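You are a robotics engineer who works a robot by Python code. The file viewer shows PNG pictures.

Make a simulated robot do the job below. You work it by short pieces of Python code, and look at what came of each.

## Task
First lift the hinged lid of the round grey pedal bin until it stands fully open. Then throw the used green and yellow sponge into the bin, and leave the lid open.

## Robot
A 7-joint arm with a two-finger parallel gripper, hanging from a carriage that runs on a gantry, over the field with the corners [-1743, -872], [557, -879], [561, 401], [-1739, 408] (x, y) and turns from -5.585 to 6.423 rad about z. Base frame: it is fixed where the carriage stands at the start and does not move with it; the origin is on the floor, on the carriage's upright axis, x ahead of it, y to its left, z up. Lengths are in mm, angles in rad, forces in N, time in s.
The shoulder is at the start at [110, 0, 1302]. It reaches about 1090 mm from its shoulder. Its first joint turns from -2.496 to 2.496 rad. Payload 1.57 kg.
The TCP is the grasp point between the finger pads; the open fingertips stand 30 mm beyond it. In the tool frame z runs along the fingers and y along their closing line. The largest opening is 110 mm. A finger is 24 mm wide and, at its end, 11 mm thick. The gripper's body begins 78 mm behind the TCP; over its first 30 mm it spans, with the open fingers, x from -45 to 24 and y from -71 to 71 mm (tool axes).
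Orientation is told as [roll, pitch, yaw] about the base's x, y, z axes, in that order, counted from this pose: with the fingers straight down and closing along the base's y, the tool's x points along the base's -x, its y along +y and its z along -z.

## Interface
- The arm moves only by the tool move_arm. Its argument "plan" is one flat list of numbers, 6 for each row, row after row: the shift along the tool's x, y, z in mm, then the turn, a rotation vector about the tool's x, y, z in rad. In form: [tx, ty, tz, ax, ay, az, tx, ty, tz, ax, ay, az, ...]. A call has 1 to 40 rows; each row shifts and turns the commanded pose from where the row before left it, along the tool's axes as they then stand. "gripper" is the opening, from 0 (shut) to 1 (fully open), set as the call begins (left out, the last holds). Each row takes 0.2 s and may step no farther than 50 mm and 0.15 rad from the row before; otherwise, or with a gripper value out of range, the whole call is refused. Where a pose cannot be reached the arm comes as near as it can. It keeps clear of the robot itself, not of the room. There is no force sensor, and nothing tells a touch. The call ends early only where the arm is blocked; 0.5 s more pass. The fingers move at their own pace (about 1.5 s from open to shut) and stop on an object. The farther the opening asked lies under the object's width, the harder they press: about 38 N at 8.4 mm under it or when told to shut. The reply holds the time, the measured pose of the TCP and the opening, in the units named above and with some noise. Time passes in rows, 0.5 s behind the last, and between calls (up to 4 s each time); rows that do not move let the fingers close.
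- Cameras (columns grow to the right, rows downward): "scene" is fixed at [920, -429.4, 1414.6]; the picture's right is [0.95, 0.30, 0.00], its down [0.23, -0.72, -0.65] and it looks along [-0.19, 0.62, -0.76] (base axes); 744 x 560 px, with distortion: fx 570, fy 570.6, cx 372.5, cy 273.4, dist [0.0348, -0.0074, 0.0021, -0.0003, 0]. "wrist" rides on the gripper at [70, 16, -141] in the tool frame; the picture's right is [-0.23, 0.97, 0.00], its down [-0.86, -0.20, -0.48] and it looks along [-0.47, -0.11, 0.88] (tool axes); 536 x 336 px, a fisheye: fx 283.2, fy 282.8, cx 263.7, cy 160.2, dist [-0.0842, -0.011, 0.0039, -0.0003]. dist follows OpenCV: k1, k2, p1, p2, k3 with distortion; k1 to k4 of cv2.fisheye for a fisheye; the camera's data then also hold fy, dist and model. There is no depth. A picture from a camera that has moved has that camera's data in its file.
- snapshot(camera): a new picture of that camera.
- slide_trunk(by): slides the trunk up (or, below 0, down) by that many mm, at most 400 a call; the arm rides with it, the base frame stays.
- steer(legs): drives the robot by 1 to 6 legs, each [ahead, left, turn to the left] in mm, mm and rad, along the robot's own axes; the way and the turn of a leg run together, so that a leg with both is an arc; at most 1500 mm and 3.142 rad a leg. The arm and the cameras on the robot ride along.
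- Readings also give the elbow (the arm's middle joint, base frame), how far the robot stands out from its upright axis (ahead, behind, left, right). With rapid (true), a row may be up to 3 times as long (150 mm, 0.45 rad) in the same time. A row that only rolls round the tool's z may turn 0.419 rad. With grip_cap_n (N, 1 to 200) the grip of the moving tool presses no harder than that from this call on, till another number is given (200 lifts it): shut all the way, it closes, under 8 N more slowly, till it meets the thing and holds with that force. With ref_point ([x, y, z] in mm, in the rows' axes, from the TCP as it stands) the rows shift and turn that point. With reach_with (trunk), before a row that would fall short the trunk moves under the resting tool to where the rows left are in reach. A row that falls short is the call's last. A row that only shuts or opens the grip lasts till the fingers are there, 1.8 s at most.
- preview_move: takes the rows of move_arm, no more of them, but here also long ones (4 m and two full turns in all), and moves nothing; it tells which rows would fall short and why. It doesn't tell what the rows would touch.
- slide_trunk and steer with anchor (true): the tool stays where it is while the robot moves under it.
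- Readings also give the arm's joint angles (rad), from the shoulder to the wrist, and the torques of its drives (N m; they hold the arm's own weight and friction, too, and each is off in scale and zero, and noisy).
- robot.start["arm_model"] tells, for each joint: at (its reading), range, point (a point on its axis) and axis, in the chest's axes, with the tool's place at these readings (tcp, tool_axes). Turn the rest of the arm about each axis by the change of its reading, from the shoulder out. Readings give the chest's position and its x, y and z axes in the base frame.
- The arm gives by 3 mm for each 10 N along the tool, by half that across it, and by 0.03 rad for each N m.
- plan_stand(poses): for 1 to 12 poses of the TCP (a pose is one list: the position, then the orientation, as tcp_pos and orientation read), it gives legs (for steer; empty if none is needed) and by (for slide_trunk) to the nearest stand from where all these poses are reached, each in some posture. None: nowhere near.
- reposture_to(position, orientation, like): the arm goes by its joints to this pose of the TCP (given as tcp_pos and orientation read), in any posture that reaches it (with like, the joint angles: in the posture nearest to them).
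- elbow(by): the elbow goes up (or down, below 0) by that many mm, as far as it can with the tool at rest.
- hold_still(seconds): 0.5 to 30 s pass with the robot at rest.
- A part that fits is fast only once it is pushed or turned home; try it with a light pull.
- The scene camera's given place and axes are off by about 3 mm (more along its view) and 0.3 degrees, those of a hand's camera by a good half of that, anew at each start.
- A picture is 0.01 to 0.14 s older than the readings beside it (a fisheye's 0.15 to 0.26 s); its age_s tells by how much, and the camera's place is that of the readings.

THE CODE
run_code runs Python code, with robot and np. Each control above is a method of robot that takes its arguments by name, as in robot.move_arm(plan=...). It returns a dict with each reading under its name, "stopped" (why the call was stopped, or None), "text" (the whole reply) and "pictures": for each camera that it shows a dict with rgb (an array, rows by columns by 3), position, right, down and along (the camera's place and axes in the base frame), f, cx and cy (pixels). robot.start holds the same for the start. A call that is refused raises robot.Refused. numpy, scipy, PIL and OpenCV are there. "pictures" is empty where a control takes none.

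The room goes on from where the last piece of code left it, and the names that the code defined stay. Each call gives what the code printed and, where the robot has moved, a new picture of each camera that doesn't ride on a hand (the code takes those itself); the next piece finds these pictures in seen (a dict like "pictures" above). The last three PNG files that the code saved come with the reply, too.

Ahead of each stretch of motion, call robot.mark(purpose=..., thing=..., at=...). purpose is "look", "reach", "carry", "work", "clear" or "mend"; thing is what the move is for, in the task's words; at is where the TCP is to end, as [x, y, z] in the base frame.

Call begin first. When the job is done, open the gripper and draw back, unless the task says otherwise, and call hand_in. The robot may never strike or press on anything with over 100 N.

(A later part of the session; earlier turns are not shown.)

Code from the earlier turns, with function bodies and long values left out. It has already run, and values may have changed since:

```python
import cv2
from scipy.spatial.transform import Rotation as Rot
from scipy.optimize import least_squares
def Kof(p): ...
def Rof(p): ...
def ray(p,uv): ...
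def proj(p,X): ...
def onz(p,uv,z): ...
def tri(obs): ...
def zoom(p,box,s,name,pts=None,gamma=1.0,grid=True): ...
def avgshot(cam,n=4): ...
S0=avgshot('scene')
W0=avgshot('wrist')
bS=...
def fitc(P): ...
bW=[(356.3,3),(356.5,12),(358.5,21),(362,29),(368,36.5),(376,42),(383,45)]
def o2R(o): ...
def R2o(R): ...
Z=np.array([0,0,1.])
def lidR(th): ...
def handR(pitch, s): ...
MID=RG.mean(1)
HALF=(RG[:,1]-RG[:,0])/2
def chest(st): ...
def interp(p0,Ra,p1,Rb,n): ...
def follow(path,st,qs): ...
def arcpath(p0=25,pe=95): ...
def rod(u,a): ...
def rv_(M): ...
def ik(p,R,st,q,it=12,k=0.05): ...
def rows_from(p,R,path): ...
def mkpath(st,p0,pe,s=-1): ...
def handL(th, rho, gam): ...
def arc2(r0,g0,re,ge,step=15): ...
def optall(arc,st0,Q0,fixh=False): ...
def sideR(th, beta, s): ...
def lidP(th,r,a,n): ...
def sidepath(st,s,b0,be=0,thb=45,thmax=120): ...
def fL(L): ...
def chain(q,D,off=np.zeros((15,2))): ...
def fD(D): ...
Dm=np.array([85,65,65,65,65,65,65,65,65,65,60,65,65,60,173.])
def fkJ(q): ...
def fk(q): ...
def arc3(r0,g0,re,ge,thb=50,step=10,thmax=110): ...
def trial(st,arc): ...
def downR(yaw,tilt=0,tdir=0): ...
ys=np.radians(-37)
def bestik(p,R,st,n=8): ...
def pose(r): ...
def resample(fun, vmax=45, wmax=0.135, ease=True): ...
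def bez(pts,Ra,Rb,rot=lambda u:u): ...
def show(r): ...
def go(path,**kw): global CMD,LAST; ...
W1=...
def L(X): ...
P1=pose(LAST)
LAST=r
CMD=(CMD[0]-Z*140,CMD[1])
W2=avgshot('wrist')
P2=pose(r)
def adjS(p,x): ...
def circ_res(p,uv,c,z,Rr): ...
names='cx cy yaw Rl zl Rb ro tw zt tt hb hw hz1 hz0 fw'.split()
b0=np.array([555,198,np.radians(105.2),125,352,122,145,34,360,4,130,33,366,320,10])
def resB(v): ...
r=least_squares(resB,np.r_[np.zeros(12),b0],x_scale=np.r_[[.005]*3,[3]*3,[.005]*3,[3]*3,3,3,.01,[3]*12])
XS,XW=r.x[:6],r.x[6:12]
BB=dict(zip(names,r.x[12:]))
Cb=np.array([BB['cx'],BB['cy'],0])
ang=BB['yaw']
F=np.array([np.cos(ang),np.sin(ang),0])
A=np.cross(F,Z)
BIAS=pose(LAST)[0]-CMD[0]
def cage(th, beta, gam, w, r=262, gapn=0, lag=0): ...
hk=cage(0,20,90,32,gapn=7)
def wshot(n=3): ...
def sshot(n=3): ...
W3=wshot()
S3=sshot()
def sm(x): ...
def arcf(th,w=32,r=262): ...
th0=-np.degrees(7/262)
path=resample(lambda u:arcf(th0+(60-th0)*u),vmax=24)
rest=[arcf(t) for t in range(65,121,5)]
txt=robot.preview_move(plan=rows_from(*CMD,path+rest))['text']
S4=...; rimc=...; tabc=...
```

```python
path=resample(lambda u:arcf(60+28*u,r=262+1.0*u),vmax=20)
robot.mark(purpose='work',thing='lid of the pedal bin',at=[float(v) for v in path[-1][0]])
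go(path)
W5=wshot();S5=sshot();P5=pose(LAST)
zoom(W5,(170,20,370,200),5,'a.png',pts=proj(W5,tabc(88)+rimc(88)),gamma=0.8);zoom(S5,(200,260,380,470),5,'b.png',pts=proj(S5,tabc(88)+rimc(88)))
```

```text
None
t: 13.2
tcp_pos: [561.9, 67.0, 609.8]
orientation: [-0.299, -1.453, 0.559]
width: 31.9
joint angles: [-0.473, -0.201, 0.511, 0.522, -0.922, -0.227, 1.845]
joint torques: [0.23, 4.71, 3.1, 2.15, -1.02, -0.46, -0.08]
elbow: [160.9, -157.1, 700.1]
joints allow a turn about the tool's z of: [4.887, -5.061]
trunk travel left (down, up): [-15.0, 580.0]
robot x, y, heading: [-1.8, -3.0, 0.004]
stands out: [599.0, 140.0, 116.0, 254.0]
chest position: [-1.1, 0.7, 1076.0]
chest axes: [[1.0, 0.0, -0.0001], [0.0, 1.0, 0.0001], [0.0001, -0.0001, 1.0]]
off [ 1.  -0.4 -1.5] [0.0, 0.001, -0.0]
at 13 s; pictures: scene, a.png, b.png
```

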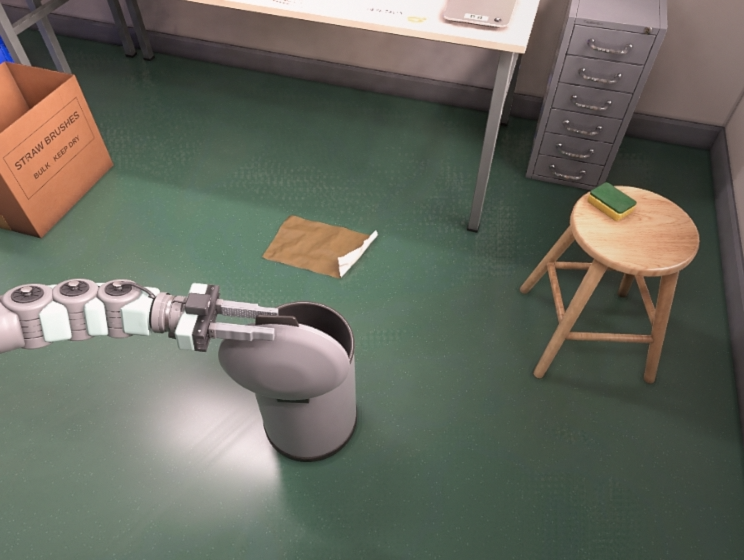

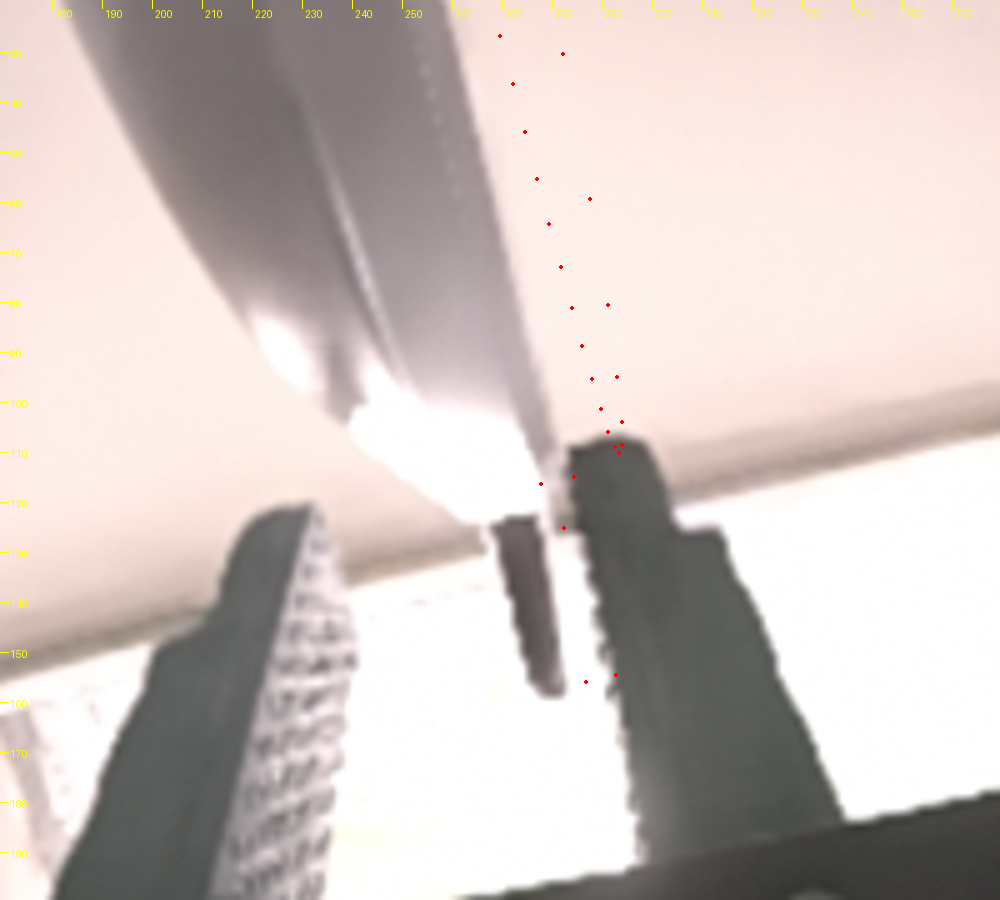

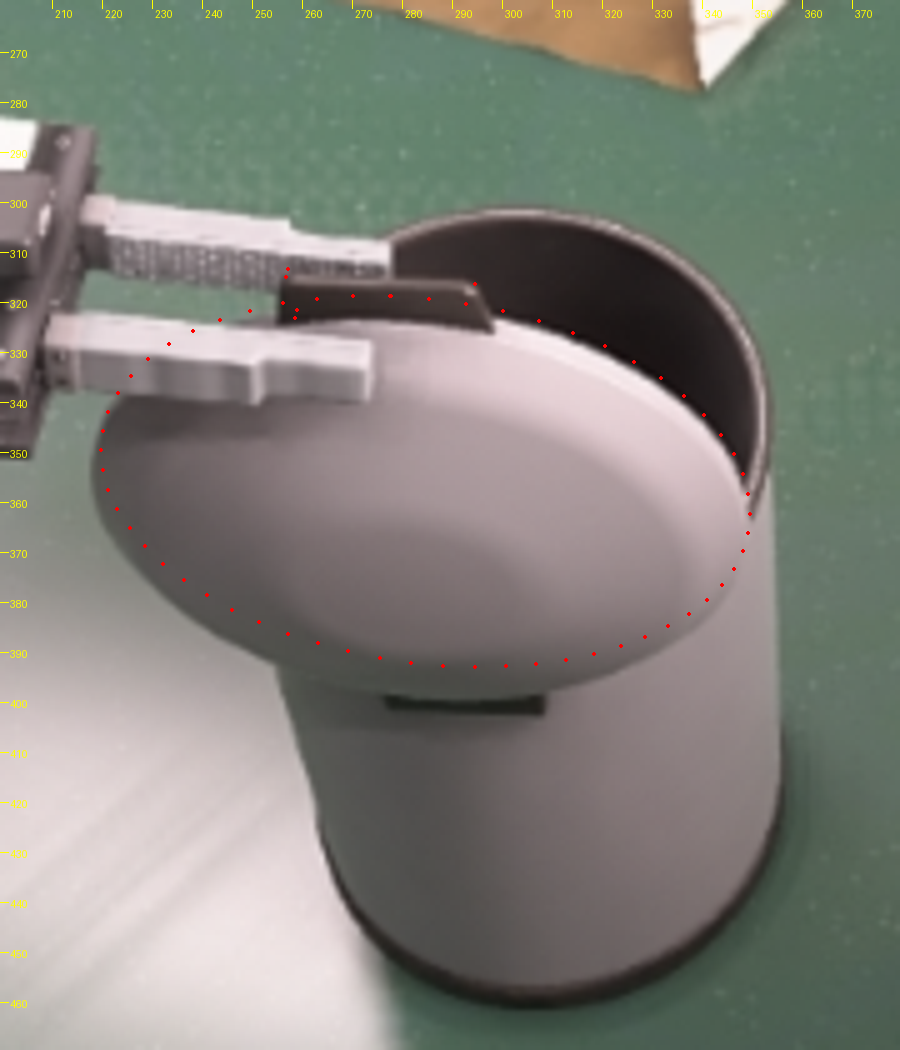

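```python
W5b=wshot();S5b=sshot()
def shift(a,b,box):
    g=lambda p:cv2.cvtColor(p['rgb'],cv2.COLOR_RGB2GRAY).astype(np.float32)
    A_,B_=g(a),g(b);x0,y0,x1,y1=box
    M=np.array([[1,0,x0],[0,1,y0]],np.float32)
    try: cc,M=cv2.findTransformECC(A_[y0:y1,x0:x1].copy(),B_,M,cv2.MOTION_TRANSLATION,(3,100,1e-5),None,1)
    except Exception as e: return None
    return (M[:,2]-[x0,y0]).round(2),round(cc,3)
print('lid',shift(W5,W5b,(235,30,285,95)),'base',shift(S0,S5b,(275,435,355,468)),'rim',shift(S5,S5b,(300,295,360,325)))
zoom(W5b,(0,0,536,336),2,'a.png',grid=False)
```

```text
lid (array([-0.13, -0.27]), 1.0) base (array([ 0.01, -0.05]), 0.993) rim (array([-0.01, -0.  ]), 1.0)
at 13 s; pictures: a.png
```

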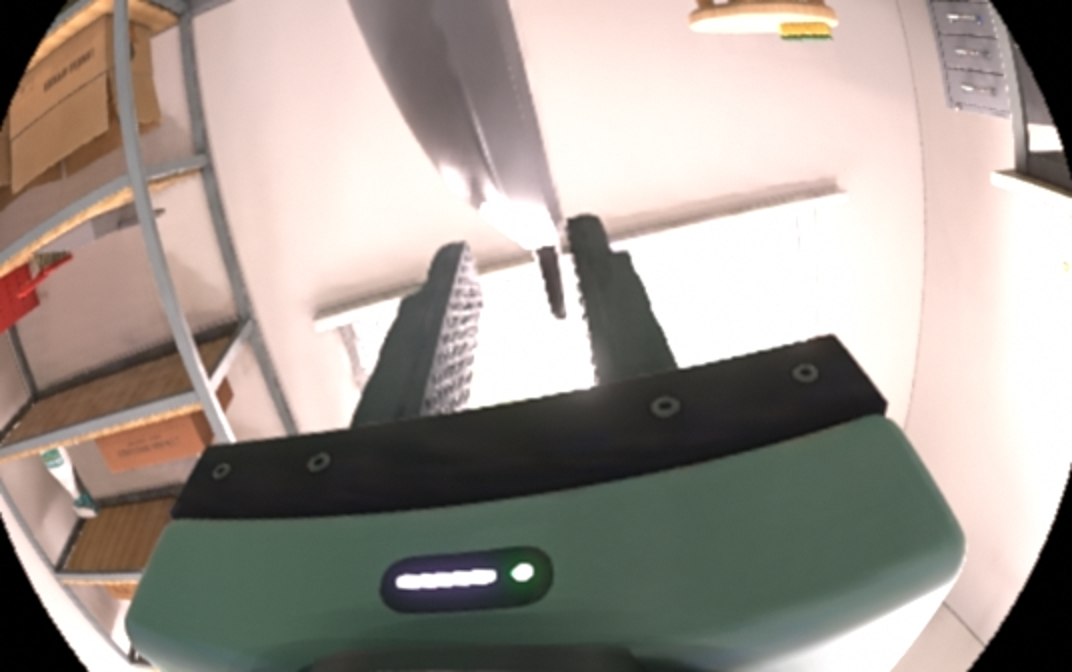

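```python
def check(th,tag):
    Wn=wshot();Sn=sshot()
    print('lid in hand',shift(W5,Wn,(235,30,285,95)),'base',shift(S0,Sn,(275,435,355,468)),'rim',shift(S5,Sn,(300,295,360,325)))
    zoom(Wn,(170,0,370,200),5,'a.png',pts=proj(Wn,tabc(th)+rimc(th)),gamma=0.8);zoom(Sn,(190,280,380,470),5,'b.png',pts=proj(Sn,tabc(th)+rimc(th)))
    return Wn,Sn
path=resample(lambda u:arcf(88+7*u,r=263+0.5*u),vmax=10,ease=False)
robot.mark(purpose='work',thing='lid of the pedal bin',at=[float(v) for v in path[-1][0]])
go(path)
W6,S6=check(95,'6')
```

```text
None
t: 14.6
tcp_pos: [570.0, 40.2, 607.4]
orientation: [0.646, -1.419, -0.372]
width: 32.7
joint angles: [-0.279, -0.182, 0.489, 0.51, -1.028, -0.138, 2.012]
joint torques: [2.15, 2.35, 2.06, -6.91, -0.14, -4.8, -0.21]
elbow: [141.1, -162.3, 690.8]
joints allow a turn about the tool's z of: [4.887, -5.236]
trunk travel left (down, up): [-15.0, 580.0]
robot x, y, heading: [-1.8, -3.0, 0.004]
stands out: [608.0, 140.0, 117.0, 245.0]
chest position: [0.2, 0.6, 1076.1]
chest axes: [[1.0, 0.0001, -0.0002], [-0.0001, 1.0, 0.0011], [0.0002, -0.0011, 1.0]]
off [ 0.8  3.8 -1.2] [0.004, 0.002, 0.006]
lid in hand (array([ -2.84, -12.27]), 0.908) base (array([-0.06,  0.02]), 0.993) rim (array([-0.29,  0.41]), 0.984)
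at 15 s; pictures: scene, a.png, b.png
```

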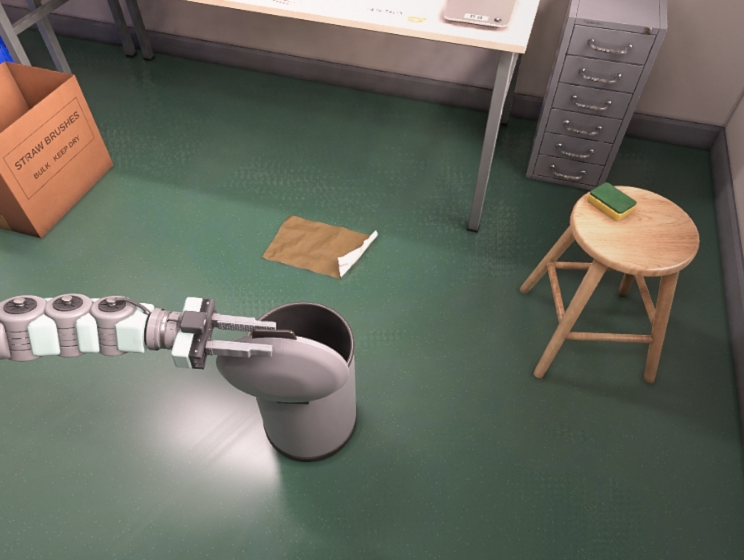

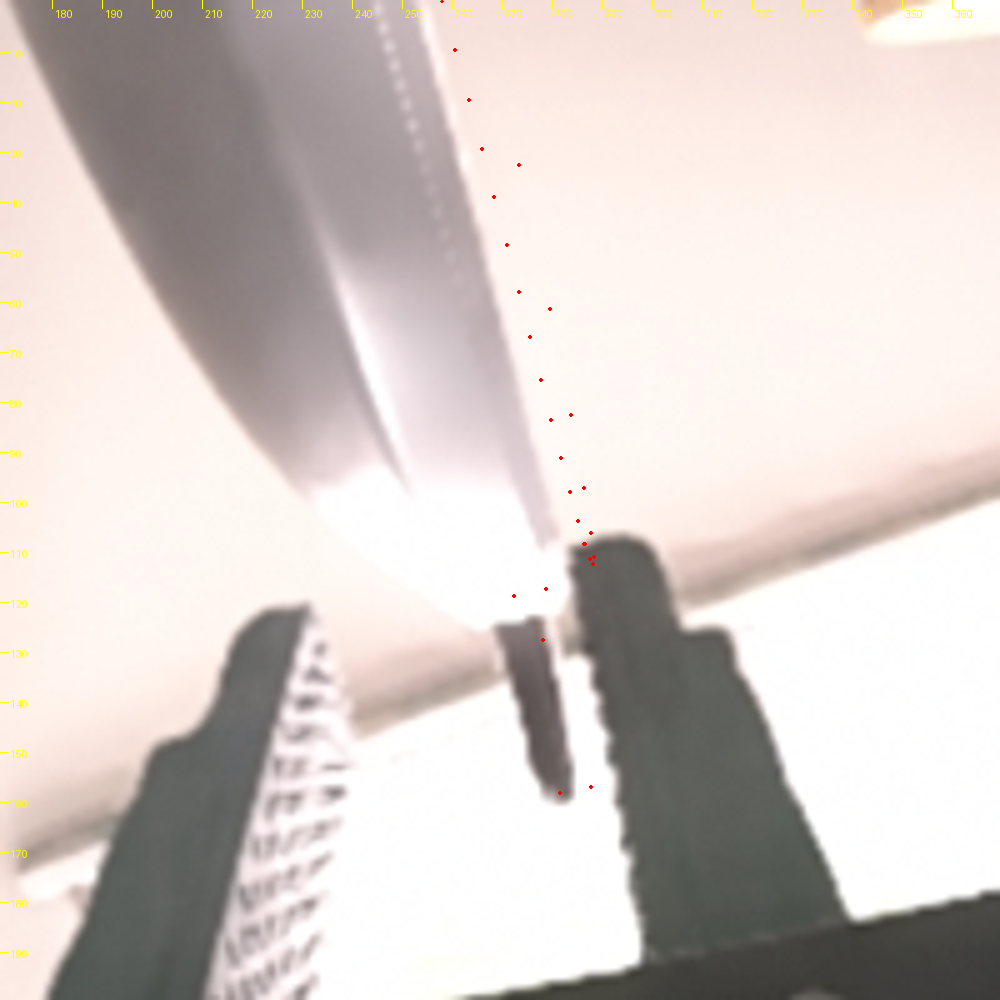

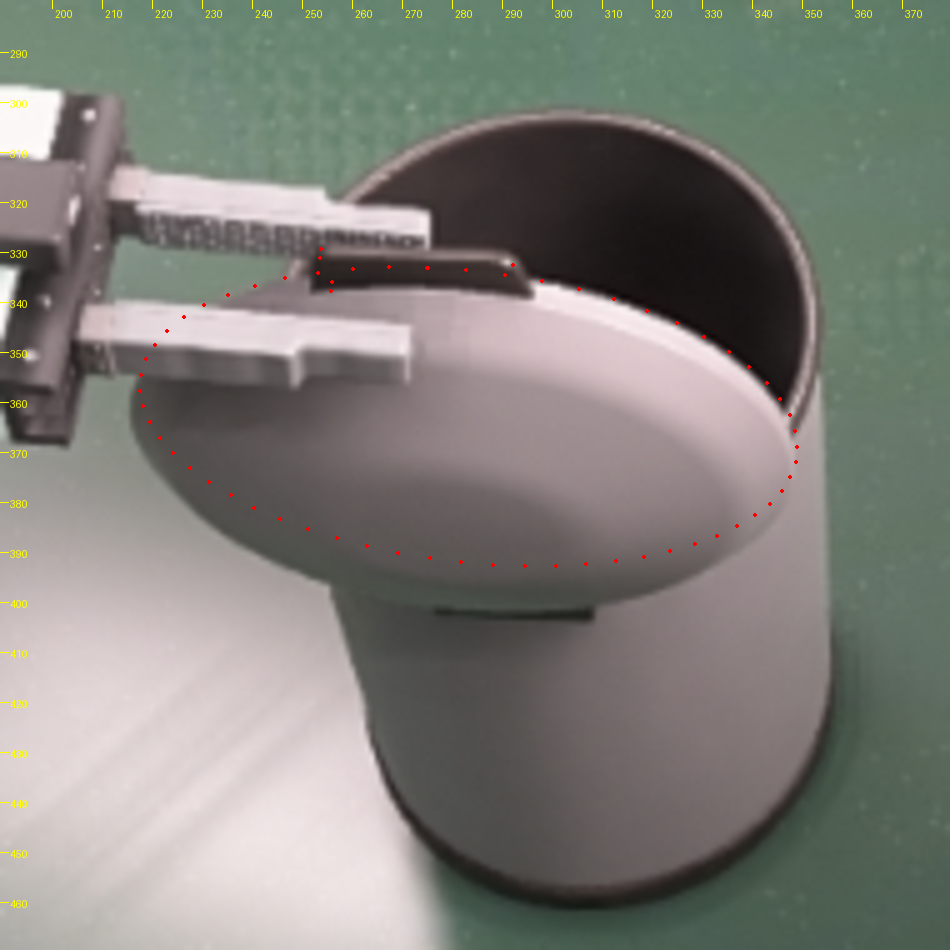

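```python
for nm,Sx in (('S0',S0),('S4',S4),('S5',S5),('S6',S6)):
    g=cv2.cvtColor(Sx['rgb'],cv2.COLOR_RGB2GRAY).astype(float)
    print(nm,g[398:408,296:306].mean(1).round(0))
# expected picture shift for a 0.5 degree tilt of the bin about its rear foot edge
piv=Cb-124*F;Rt=lidR(np.radians(.5))
for X in (Cb+122*F+Z*346,Cb+122*A+Z*346,Cb-123*F+Z*308): print(proj(S6,piv+Rt@(X-piv))-proj(S6,X))
print('rim',shift(S5,S6,(290,297,335,312)),shift(S5,S6,(335,312,360,345)))
def tq(r):
    t,R,J,P=fkJ(np.array(r['joint angles']));return J[:3].T/1000
J=tq(LAST);d=np.array([2.15,2.35,2.06,-6.91,-0.14,-4.8,-0.21])-np.array([0.23,4.71,3.1,2.15,-1.02,-0.46,-0.08])
print('force',np.linalg.lstsq(J,d,rcond=None)[0],J@-F)
```

```text
S0 [42. 41. 40. 37. 44. 91. 96. 98. 98. 99.]
S4 [ 37.  38.  39.  36.  44.  92.  98. 100. 101. 102.]
S5 [75. 63. 34. 31. 39. 74. 79. 83. 88. 92.]
S6 [72. 72. 73. 73. 44. 37. 69. 78. 81. 84.]
[-0.23  0.46]
[-0.1   0.88]
[-0.17  1.15]
rim (array([-0.3,  0.4]), 0.985) (array([-0.18,  0.75]), 0.824)
force [-0.44 -5.3  -0.03] [ 0.46 -0.02 -0.11 -1.75  0.04 -0.83  0.  ]
at 15 s; pictures: none, as the robot has not moved
```

```python
Sa=adjS(S0,XS);w1=adjS(W1,XW);w2=adjS(W2,XW)
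print(tri([(Sa,(616.5,220.7)),(w1,(218.7,107.5))]),tri([(Sa,(619.5,212)),(w1,(210.3,108.5))]))
for z in (470,478,486):
    c=onz(Sa,[(588.3,190.8),(606,180.5),(637.8,201.8),(619.5,213)],z);d=(c[3]-c[0]+c[2]-c[1]);print(z,c.mean(0),np.linalg.norm(c-np.roll(c,1,0),axis=1),np.degrees(np.arctan2(d[1],d[0])))
c=onz(Sa,[(588.3,190.8),(606,180.5),(637.8,201.8),(619.5,213)],478)
box=np.r_[c,c-Z*31]
zoom(W5b,(375,0,435,35),14,'a.png',pts=proj(W5b,box));zoom(w2,(160,105,210,160),14,'b.png',pts=proj(w2,box))
SP=c.mean(0);SP[2]=484
for h in (0,0.3,0.5):
  for tilt in (0,0.1):
    print(h,tilt,[bestik(SP+np.array([.85,.52,0])*d,downR(ys,tilt,0.55),(552,393,h,-140),4)[0] for d in (0,20,40,60)])
```

```text
(array([1190.12,  710.17,  446.91]), [array([0. , 0.9]), array([-0.3,  0.6])]) (array([1187.08,  702.33,  479.07]), [array([0.1, 1.8]), array([-0.5,  1.1])])
470 [1171.39  773.05  470.  ] [97.   67.23 97.37 68.49] -37.6790451709144
478 [1169.27  762.92  478.  ] [96.18 66.67 96.55 67.91] -37.67904517091435
486 [1167.15  752.79  486.  ] [95.36 66.1  95.73 67.33] -37.67904517091437
0 0 [np.float64(0.0), np.float64(4.1), np.float64(20.5), np.float64(34.3)]
0 0.1 [np.float64(0.0), np.float64(0.0), np.float64(0.0), np.float64(16.1)]
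0.3 0 [np.float64(0.0), np.float64(0.0), np.float64(9.2), np.float64(23.9)]
0.3 0.1 [np.float64(0.0), np.float64(0.0), np.float64(0.0), np.float64(3.4)]
0.5 0 [np.float64(0.0), np.float64(0.0), np.float64(6.1), np.float64(20.5)]
0.5 0.1 [np.float64(0.0), np.float64(0.0), np.float64(0.0), np.float64(0.8)]
at 15 s; pictures: a.png, b.png
```

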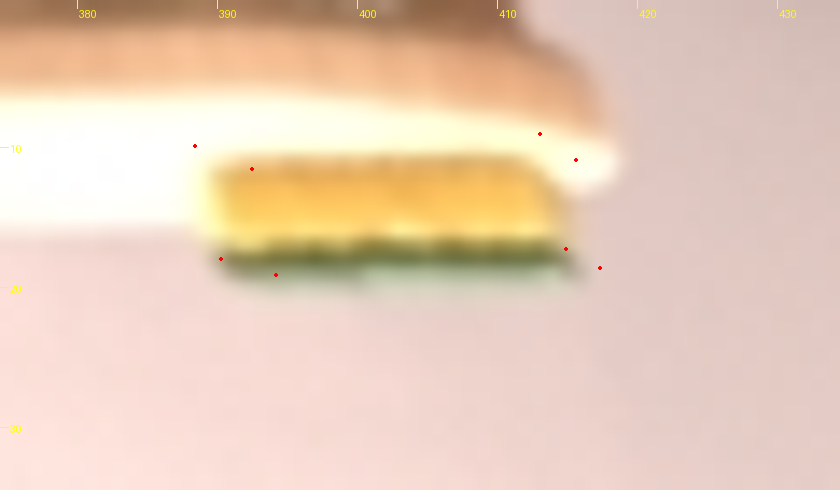

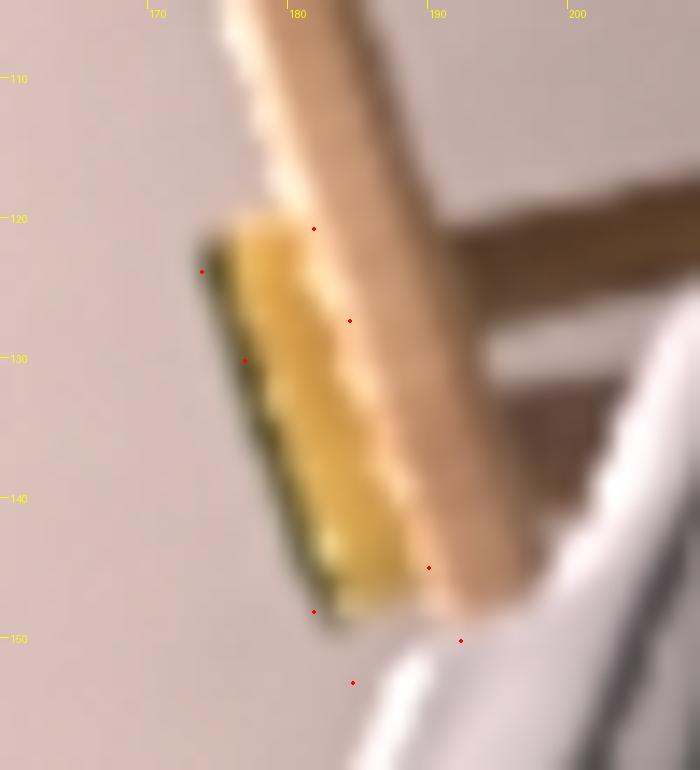

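```python
ys=np.radians(-37.5);SP=np.array([1168,758,486.]);RS=downR(ys,0.08,0.55)
LEG=np.array([553.,394,0])
c0=CMD[0];c1=c0+F*22+Z*48-A*8
p_clear=resample(bez([c0,c0+F*14,c0+F*14+Z*25,c1],CMD[1],CMD[1]),vmax=20)
top=SP+Z*105-LEG-np.array([.85,.52,0])*8
p_reach=resample(bez([c1,c1+F*120+Z*5,top+Z*10-F*60,top],CMD[1],RS,rot=lambda u:sm(0.1+0.9*u)-sm(0.1)*(1-u)))
p_down=resample(bez([top,SP-LEG],RS,RS))
print(len(p_clear),len(p_reach),robot.preview_move(plan=rows_from(*CMD,p_clear+p_reach+p_down))['text'])
def handpts(w):
    P=[(x,s*(w/2+t),z) for x in (-12,12) for s in (-1,1) for t in (0,14) for z in (30,0,-40,-78)]
    P+=[(x,y,z) for x in (-45,24) for y in np.linspace(-71,71,7) for z in (-78,-108,-130)]
    P+=[(70+x,16+y,-141+z) for x in (-22,22) for y in (-22,22) for z in (-22,22)]
    return np.array(P,float)
lidcloud=np.array([lidP(95,123+rr*np.cos(t),rr*np.sin(t),n) for rr,n in ((125,-2),(125,8),(110,24),(60,30),(90,-2),(45,-2)) for t in np.linspace(0,6.28,80)]+[lidP(95,r,a,5) for r in (255,262,269) for a in np.linspace(-34,34,14)]+[Cb+124*np.array([np.cos(t),np.sin(t),0])+Z*348 for t in np.linspace(0,6.28,80)])
from scipy.spatial import cKDTree
TL=cKDTree(lidcloud)
def clear(path,w,st,q):
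    Q,e=follow(path,st,q);c,Rc=chest(st)
    print('hand',[int(TL.query(p+handpts(w)@R.T)[0].min()) for p,R in path])
    print('arm axis',[int(TL.query(chain(q,Dm)[4][:15]@Rc.T+c)[0].min()) for q in Q]);print(e.max(),np.abs((Q-MID)/HALF).max(0),Q[-1])
clear(p_clear+p_reach,105,(0,0,0,-140),np.array(LAST['joint angles']))
robot.mark(purpose='clear',thing='lid of the pedal bin',at=[float(v) for v in c1])
go(p_clear,gripper=1.0)
W7,S7=check(95,'7');print('rim',shift(S5,S7,(290,297,335,312)))
```

```text
4 14 would fall short: row 8 (row 8: joint 4 at its end (1 is at the shoulder); short by 11.0 mm and 0.07 rad; another posture of the arm reaches the last pose; with reach_with the robot looks for a place from which the rows are in reach)
hand [40, 47, 47, 47, 31, 14, 16, 35, 52, 67, 84, 103, 123, 142, 163, 184, 202, 208]
arm axis [136, 149, 163, 170, 174, 184, 198, 210, 220, 230, 241, 252, 265, 277, 288, 300, 313, 323]
3.4458315944913975 [0.29 0.56 0.81 1.   0.34 0.95 0.63] [-0.11  0.27 -0.43  0.25 -0.59 -0.63  1.21]
None
t: 16.0
tcp_pos: [557.3, 54.2, 656.0]
orientation: [0.645, -1.422, -0.379]
width: 109.6
joint angles: [-0.101, -0.185, 0.597, 0.579, -0.698, -0.173, 1.801]
joint torques: [-0.6, 5.95, 2.23, 2.05, -0.83, -0.21, -0.07]
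elbow: [138.4, -159.5, 723.1]
joints allow a turn about the tool's z of: [4.538, -4.887]
trunk travel left (down, up): [-15.0, 580.0]
robot x, y, heading: [-1.8, -3.0, 0.004]
stands out: [604.0, 140.0, 127.0, 247.0]
chest position: [-0.7, -0.2, 1078.7]
chest axes: [[1.0, 0.0, 0.0], [0.0, 1.0, 0.0], [0.0, 0.0, 1.0]]
off [ 1.6 -1.4 -0.6] [0.002, -0.001, -0.002]
lid in hand (array([ 0.47, -5.05]), 0.303) base (array([0.1 , 0.06]), 0.993) rim (array([0.05, 0.07]), 0.988)
rim (array([0.05, 0.08]), 0.996)
at 16 s; pictures: scene, a.png, b.png
```

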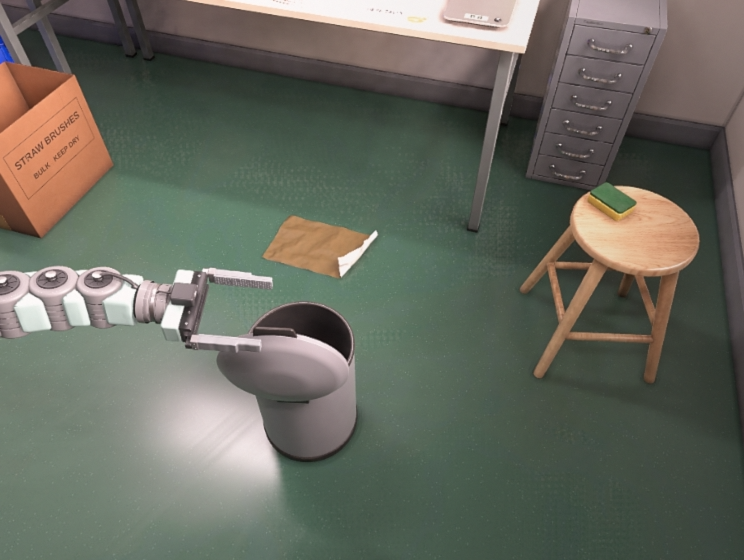

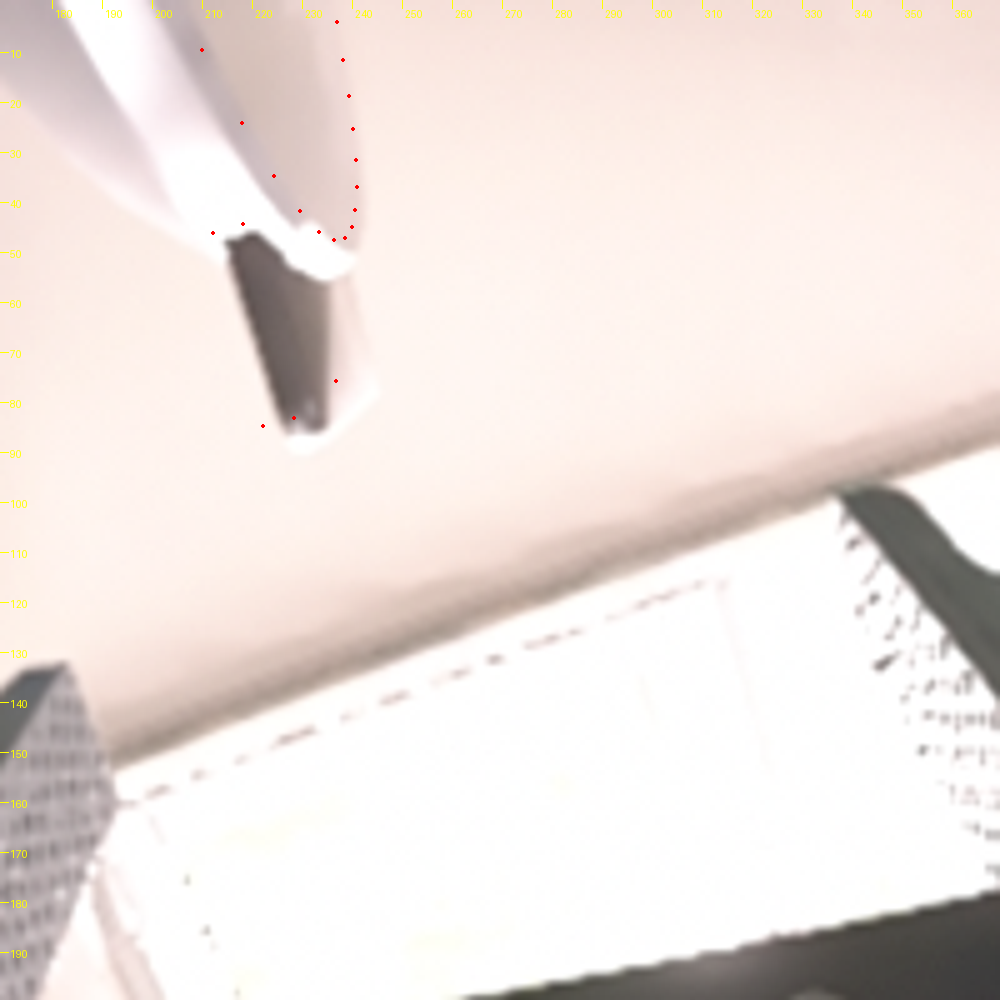

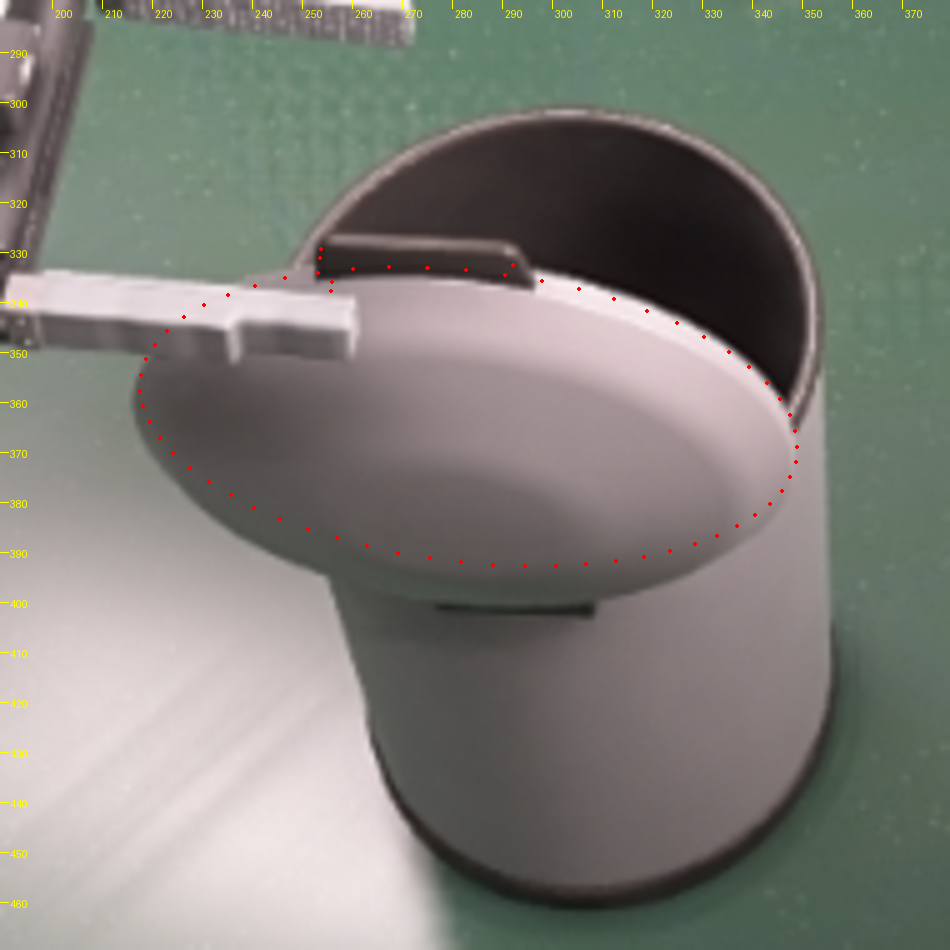

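```python
qn_=np.array(LAST['joint angles']);c1=CMD[0]
cands={}
for name,ctrl,u0 in [('a',[c1+F*110+A*30+Z*5,top+Z*0-F*60+A*0],0.15),('b',[c1+F*110+A*45+Z*5,top+Z*0-F*60+A*10],0.2),('c',[c1+F*130+A*60+Z*10,top-F*60+A*10],0.15),('d',[c1+F*130+A*60+Z*10,top-F*60+A*10],0.25)]:
    pth=resample(bez([c1]+ctrl+[top],CMD[1],RS,rot=lambda u:np.interp(u,[0,u0,1],[0,0.03,1])));cands[name]=pth
    print(name,len(pth),robot.preview_move(plan=rows_from(*CMD,pth+p_down))['text'][:160]);clear(pth,110,(0,0,0,-138),qn_)
```

```text
a 15 every row is in reach
hand [35, 16, 13, 31, 51, 68, 88, 109, 130, 150, 169, 188, 202, 207, 208]
arm axis [168, 167, 179, 193, 205, 218, 233, 249, 258, 262, 269, 271, 279, 288, 295]
1.1542050156922398e-06 [0.4  0.56 0.86 0.95 0.21 0.99 0.54] [-0.98  0.27  0.31  0.29  0.45 -0.66  1.37]
b 15 every row is in reach
hand [35, 17, 19, 37, 55, 72, 91, 111, 131, 151, 170, 189, 202, 207, 208]
arm axis [167, 162, 170, 185, 200, 215, 231, 249, 256, 261, 269, 272, 280, 288, 294]
4.142086253307252e-07 [0.39 0.55 0.86 0.91 0.22 0.98 0.54] [-0.97  0.27  0.3   0.3   0.44 -0.66  1.37]
c 15 every row is in reach
hand [36, 19, 18, 38, 57, 75, 93, 113, 133, 152, 170, 189, 202, 207, 208]
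arm axis [167, 164, 174, 190, 203, 218, 235, 252, 256, 261, 267, 271, 279, 289, 295]
2.6435236553746587e-07 [0.4  0.55 0.86 0.93 0.21 0.98 0.54] [-0.99  0.27  0.32  0.29  0.46 -0.65  1.37]
d 16 every row is in reach
hand [36, 19, 27, 47, 62, 79, 93, 109, 126, 143, 160, 176, 192, 203, 207, 208]
arm axis [166, 162, 163, 179, 197, 212, 228, 245, 259, 262, 269, 277, 280, 283, 288, 293]
3.473139421307355e-06 [0.38 0.55 0.86 0.87 0.22 0.99 0.55] [-0.93  0.27  0.27  0.3   0.39 -0.66  1.37]
at 16 s; pictures: scene
```

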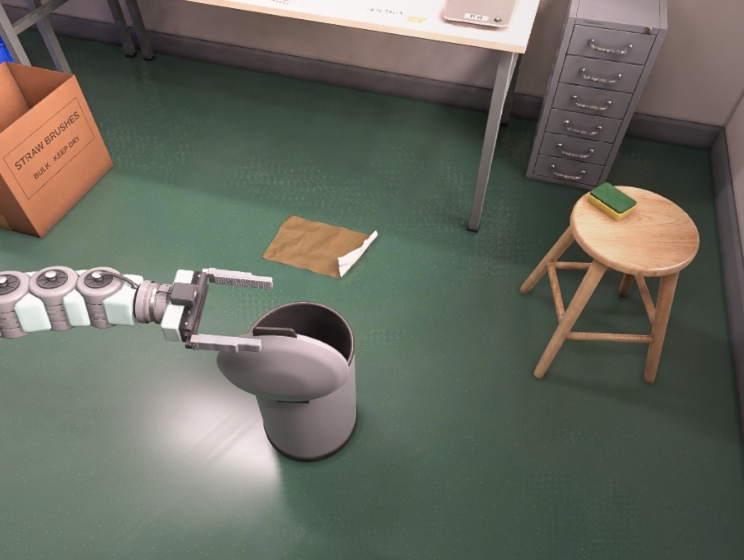

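```python
pth=resample(bez([c1,c1+F*125+A*60+Z*35,top-F*60+A*10,top],CMD[1],RS,rot=lambda u:np.interp(u,[0,0.22,1],[0,0.02,1])))
txt=robot.preview_move(plan=rows_from(*CMD,pth+p_down))['text'];print(txt);clear(pth,110,(0,0,0,-138),qn_)
if txt.startswith('every'):
    robot.mark(purpose='reach',thing='green and yellow sponge',at=[float(v) for v in top+LEG])
    r=go(pth)
    W8=wshot()
    arm=chain(np.array(r['joint angles']),Dm)[4]+r['chest position']
    m=min(TL.query(arm+LEG*k)[0].min() for k in np.linspace(0,1,30));print('arm axis to lid while driving',m)
    if r['stopped'] is None and m>130:
        pb=pose(r)
        r=robot.steer(legs=[[555.,392.,0.]]);show(r);LAST=r
        W9=wshot();S9=sshot();zoom(W9,(0,0,536,336),2,'a.png',grid=False);zoom(W8,(0,0,536,336),2,'b.png',grid=False)
```

```text
every row is in reach
hand [38, 27, 31, 44, 61, 77, 92, 107, 124, 141, 159, 175, 192, 203, 207, 208]
arm axis [168, 166, 169, 186, 201, 216, 231, 247, 258, 262, 268, 275, 278, 282, 288, 293]
1.4884271971804217e-06 [0.38 0.55 0.86 0.91 0.21 0.99 0.54] [-0.94  0.27  0.28  0.3   0.41 -0.66  1.37]
None
t: 19.7
tcp_pos: [609.3, 359.6, 590.6]
orientation: [0.075, -0.028, -0.655]
width: 109.6
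joint angles: [-0.803, 0.274, 0.162, 0.319, 0.244, -0.679, 1.34]
joint torques: [0.49, 20.91, 1.87, 2.18, 0.15, 0.16, -0.03]
elbow: [427.0, 214.0, 815.9]
joints allow a turn about the tool's z of: [1.745, -4.363]
trunk travel left (down, up): [-15.0, 580.0]
robot x, y, heading: [-1.8, -3.0, 0.004]
stands out: [662.0, 140.0, 433.0, 107.0]
chest position: [-0.7, -0.1, 1078.9]
chest axes: [[1.0, 0.0, 0.0], [0.0, 1.0, 0.0001], [0.0, -0.0001, 1.0]]
off [ 1.1 -0.2 -0.4] [0.001, 0.0, 0.001]
arm axis to lid while driving 245.924355999467
None
t: 23.6
tcp_pos: [1163.5, 746.7, 589.8]
orientation: [0.074, -0.028, -0.656]
width: 109.6
joint angles: [-0.803, 0.274, 0.162, 0.321, 0.244, -0.679, 1.34]
joint torques: [0.27, 20.18, 2.0, 2.76, 0.18, 0.13, -0.02]
elbow: [982.8, 600.5, 813.7]
trunk travel left (down, up): [-16.0, 579.0]
robot x, y, heading: [550.4, 391.7, -0.002]
stands out: [662.0, 140.0, 433.0, 107.0]
chest position: [553.2, 390.0, 1077.9]
chest axes: [[1.0, -0.0048, -0.0001], [0.0048, 1.0, -0.0001], [0.0001, 0.0001, 1.0]]
at 24 s; pictures: scene, a.png, b.png
```

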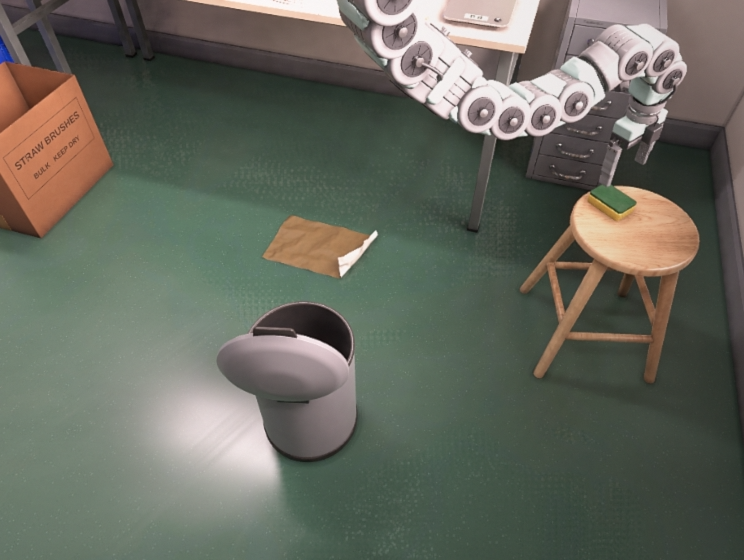

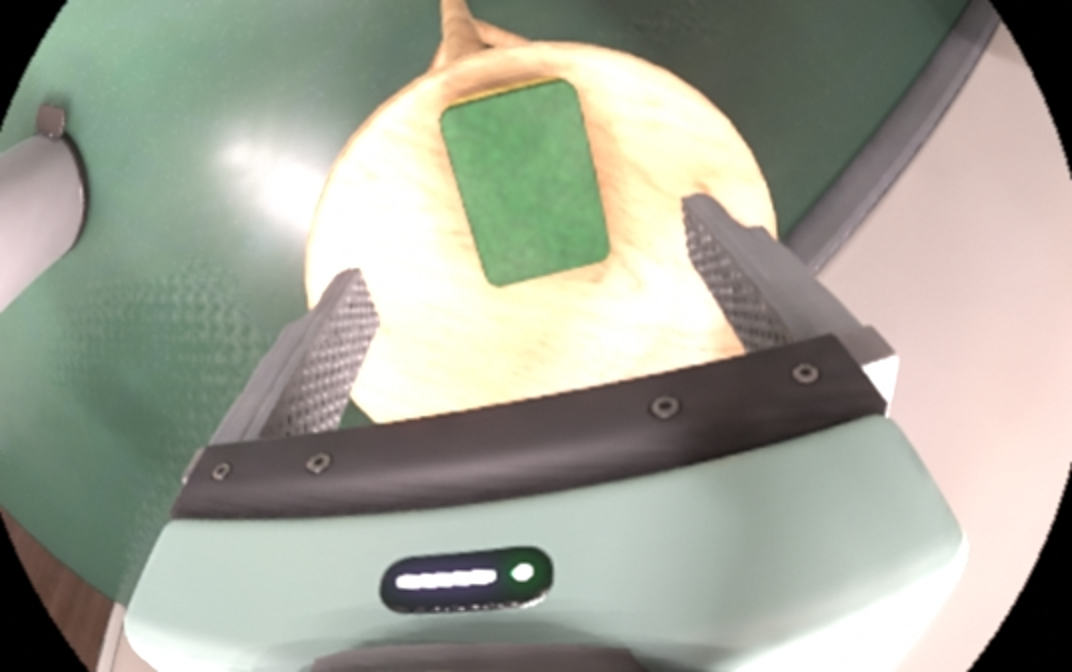

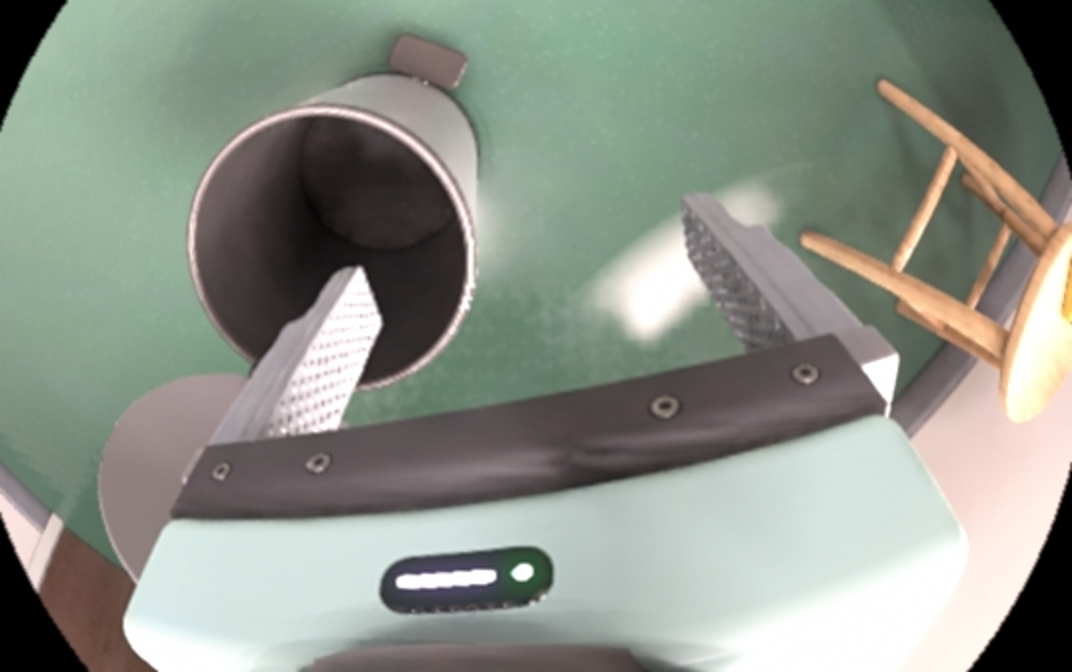

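```python
a=W9['rgb'].astype(int);m=((a[...,1]-a[...,0])>25).astype(np.uint8);m[:30]=0;m[155:]=0;m[:,:210]=0;m[:,315:]=0
cn=max(cv2.findContours(m,cv2.RETR_EXTERNAL,cv2.CHAIN_APPROX_NONE)[0],key=len).reshape(-1,2)
sc_=[(588.3,190.8),(606,180.5),(637.8,201.8),(619.5,213)]
for z in (472,480,488):
    P=onz(W9,cn,z);rc=cv2.minAreaRect(P[:,:2].astype(np.float32));print(z,np.round(rc[0],1),np.round(rc[1],1),round(rc[2],1),'scene',onz(Sa,sc_,z).mean(0))
p,R=pose(LAST)
tips=[p+R@np.array([x,y,30]) for x in (-10.5,10.5) for y in (-65,-55,55,65)]
zoom(S9,(585,120,680,230),9,'a.png',pts=proj(S9,tips))
print('lid unchanged',shift(S7,S9,(262,322,345,352)))
```

```text
472 [1173.1  754.8] [62.7 93.1] 52.9 scene [1170.86  770.51  472.  ]
480 [1171.2  756.1] [60.7 90.2] 52.9 scene [1168.74  760.38  480.  ]
488 [1169.3  757.4] [58.8 87.3] 52.9 scene [1166.62  750.26  488.  ]
lid unchanged (array([0.03, 0.01]), 1.0)
at 24 s; pictures: a.png
```

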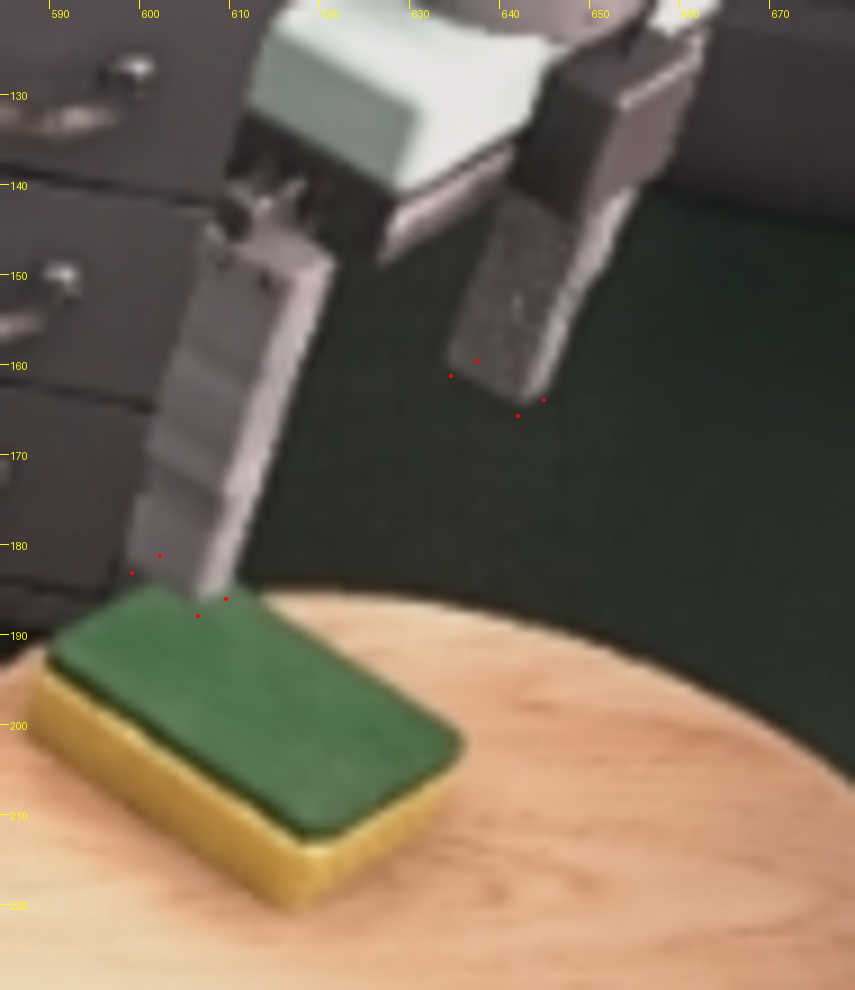

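```python
p,R=pose(LAST);CMD=(p-np.array([1.1,-0.2,-0.4]),R)
RG_=downR(np.radians(52.9-90),0.05,0.55)
G=np.array([1171,756,467.])-RG_[:,2]*20
pth=resample(bez([CMD[0],G+Z*50,G],CMD[1],RG_),vmax=30)
up=resample(bez([G,G+Z*45,G+Z*80-np.array([.85,.52,0])*15],RG_,RG_),vmax=35)
txt=robot.preview_move(plan=rows_from(*CMD,pth+up))['text'];print(G,txt)
if txt.startswith('every'):
    robot.mark(purpose='reach',thing='green and yellow sponge',at=[float(v) for v in G])
    r=go(pth,gripper=0.86)
    W10=wshot(1);zoom(W10,(130,40,420,260),4,'a.png',grid=False)
    if r['stopped'] is None and np.linalg.norm(pose(r)[0]-G)<5:
        r=robot.move_arm(plan=[0.]*6,gripper=0.0,grip_cap_n=14);show(r);LAST=r
        W11=wshot(1);zoom(W11,(130,40,420,260),4,'b.png',grid=False)
        S11=sshot(1);zoom(S11,(570,130,690,250),7,'c.png')
```

```text
[1170.15  755.48  486.98] every row is in reach
None
t: 25.0
tcp_pos: [1170.9, 755.7, 486.5]
orientation: [0.048, -0.015, -0.65]
width: 94.7
joint angles: [-0.833, 0.302, 0.141, 0.183, 0.173, -0.536, 1.267]
joint torques: [0.3, 20.35, 1.69, 4.98, -0.01, -0.2, -0.13]
elbow: [982.3, 625.7, 792.0]
joints allow a turn about the tool's z of: [1.92, -4.189]
trunk travel left (down, up): [-16.0, 579.0]
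robot x, y, heading: [550.7, 391.8, -0.002]
stands out: [673.0, 140.0, 443.0, 107.0]
chest position: [553.6, 390.3, 1077.9]
chest axes: [[1.0, -0.0048, 0.0], [0.0048, 1.0, 0.0], [0.0, 0.0, 1.0]]
off [ 0.8  0.2 -0.5] [0.003, 0.002, -0.002]
None
t: 30.5
tcp_pos: [1171.8, 757.1, 488.5]
orientation: [0.046, -0.015, -0.65]
width: 42.0
joint angles: [-0.833, 0.305, 0.141, 0.178, 0.169, -0.534, 1.264]
joint torques: [0.45, 18.58, 1.68, -0.87, 0.15, -0.04, 0.0]
elbow: [984.8, 625.6, 793.1]
joints allow a turn about the tool's z of: [1.92, -4.189]
trunk travel left (down, up): [-16.0, 579.0]
robot x, y, heading: [550.7, 391.8, -0.002]
stands out: [674.0, 140.0, 444.0, 107.0]
chest position: [553.7, 390.4, 1077.9]
chest axes: [[1.0, -0.0048, 0.0001], [0.0048, 1.0, 0.0001], [-0.0001, -0.0001, 1.0]]
at 30 s; pictures: scene, a.png, b.png, c.png
```

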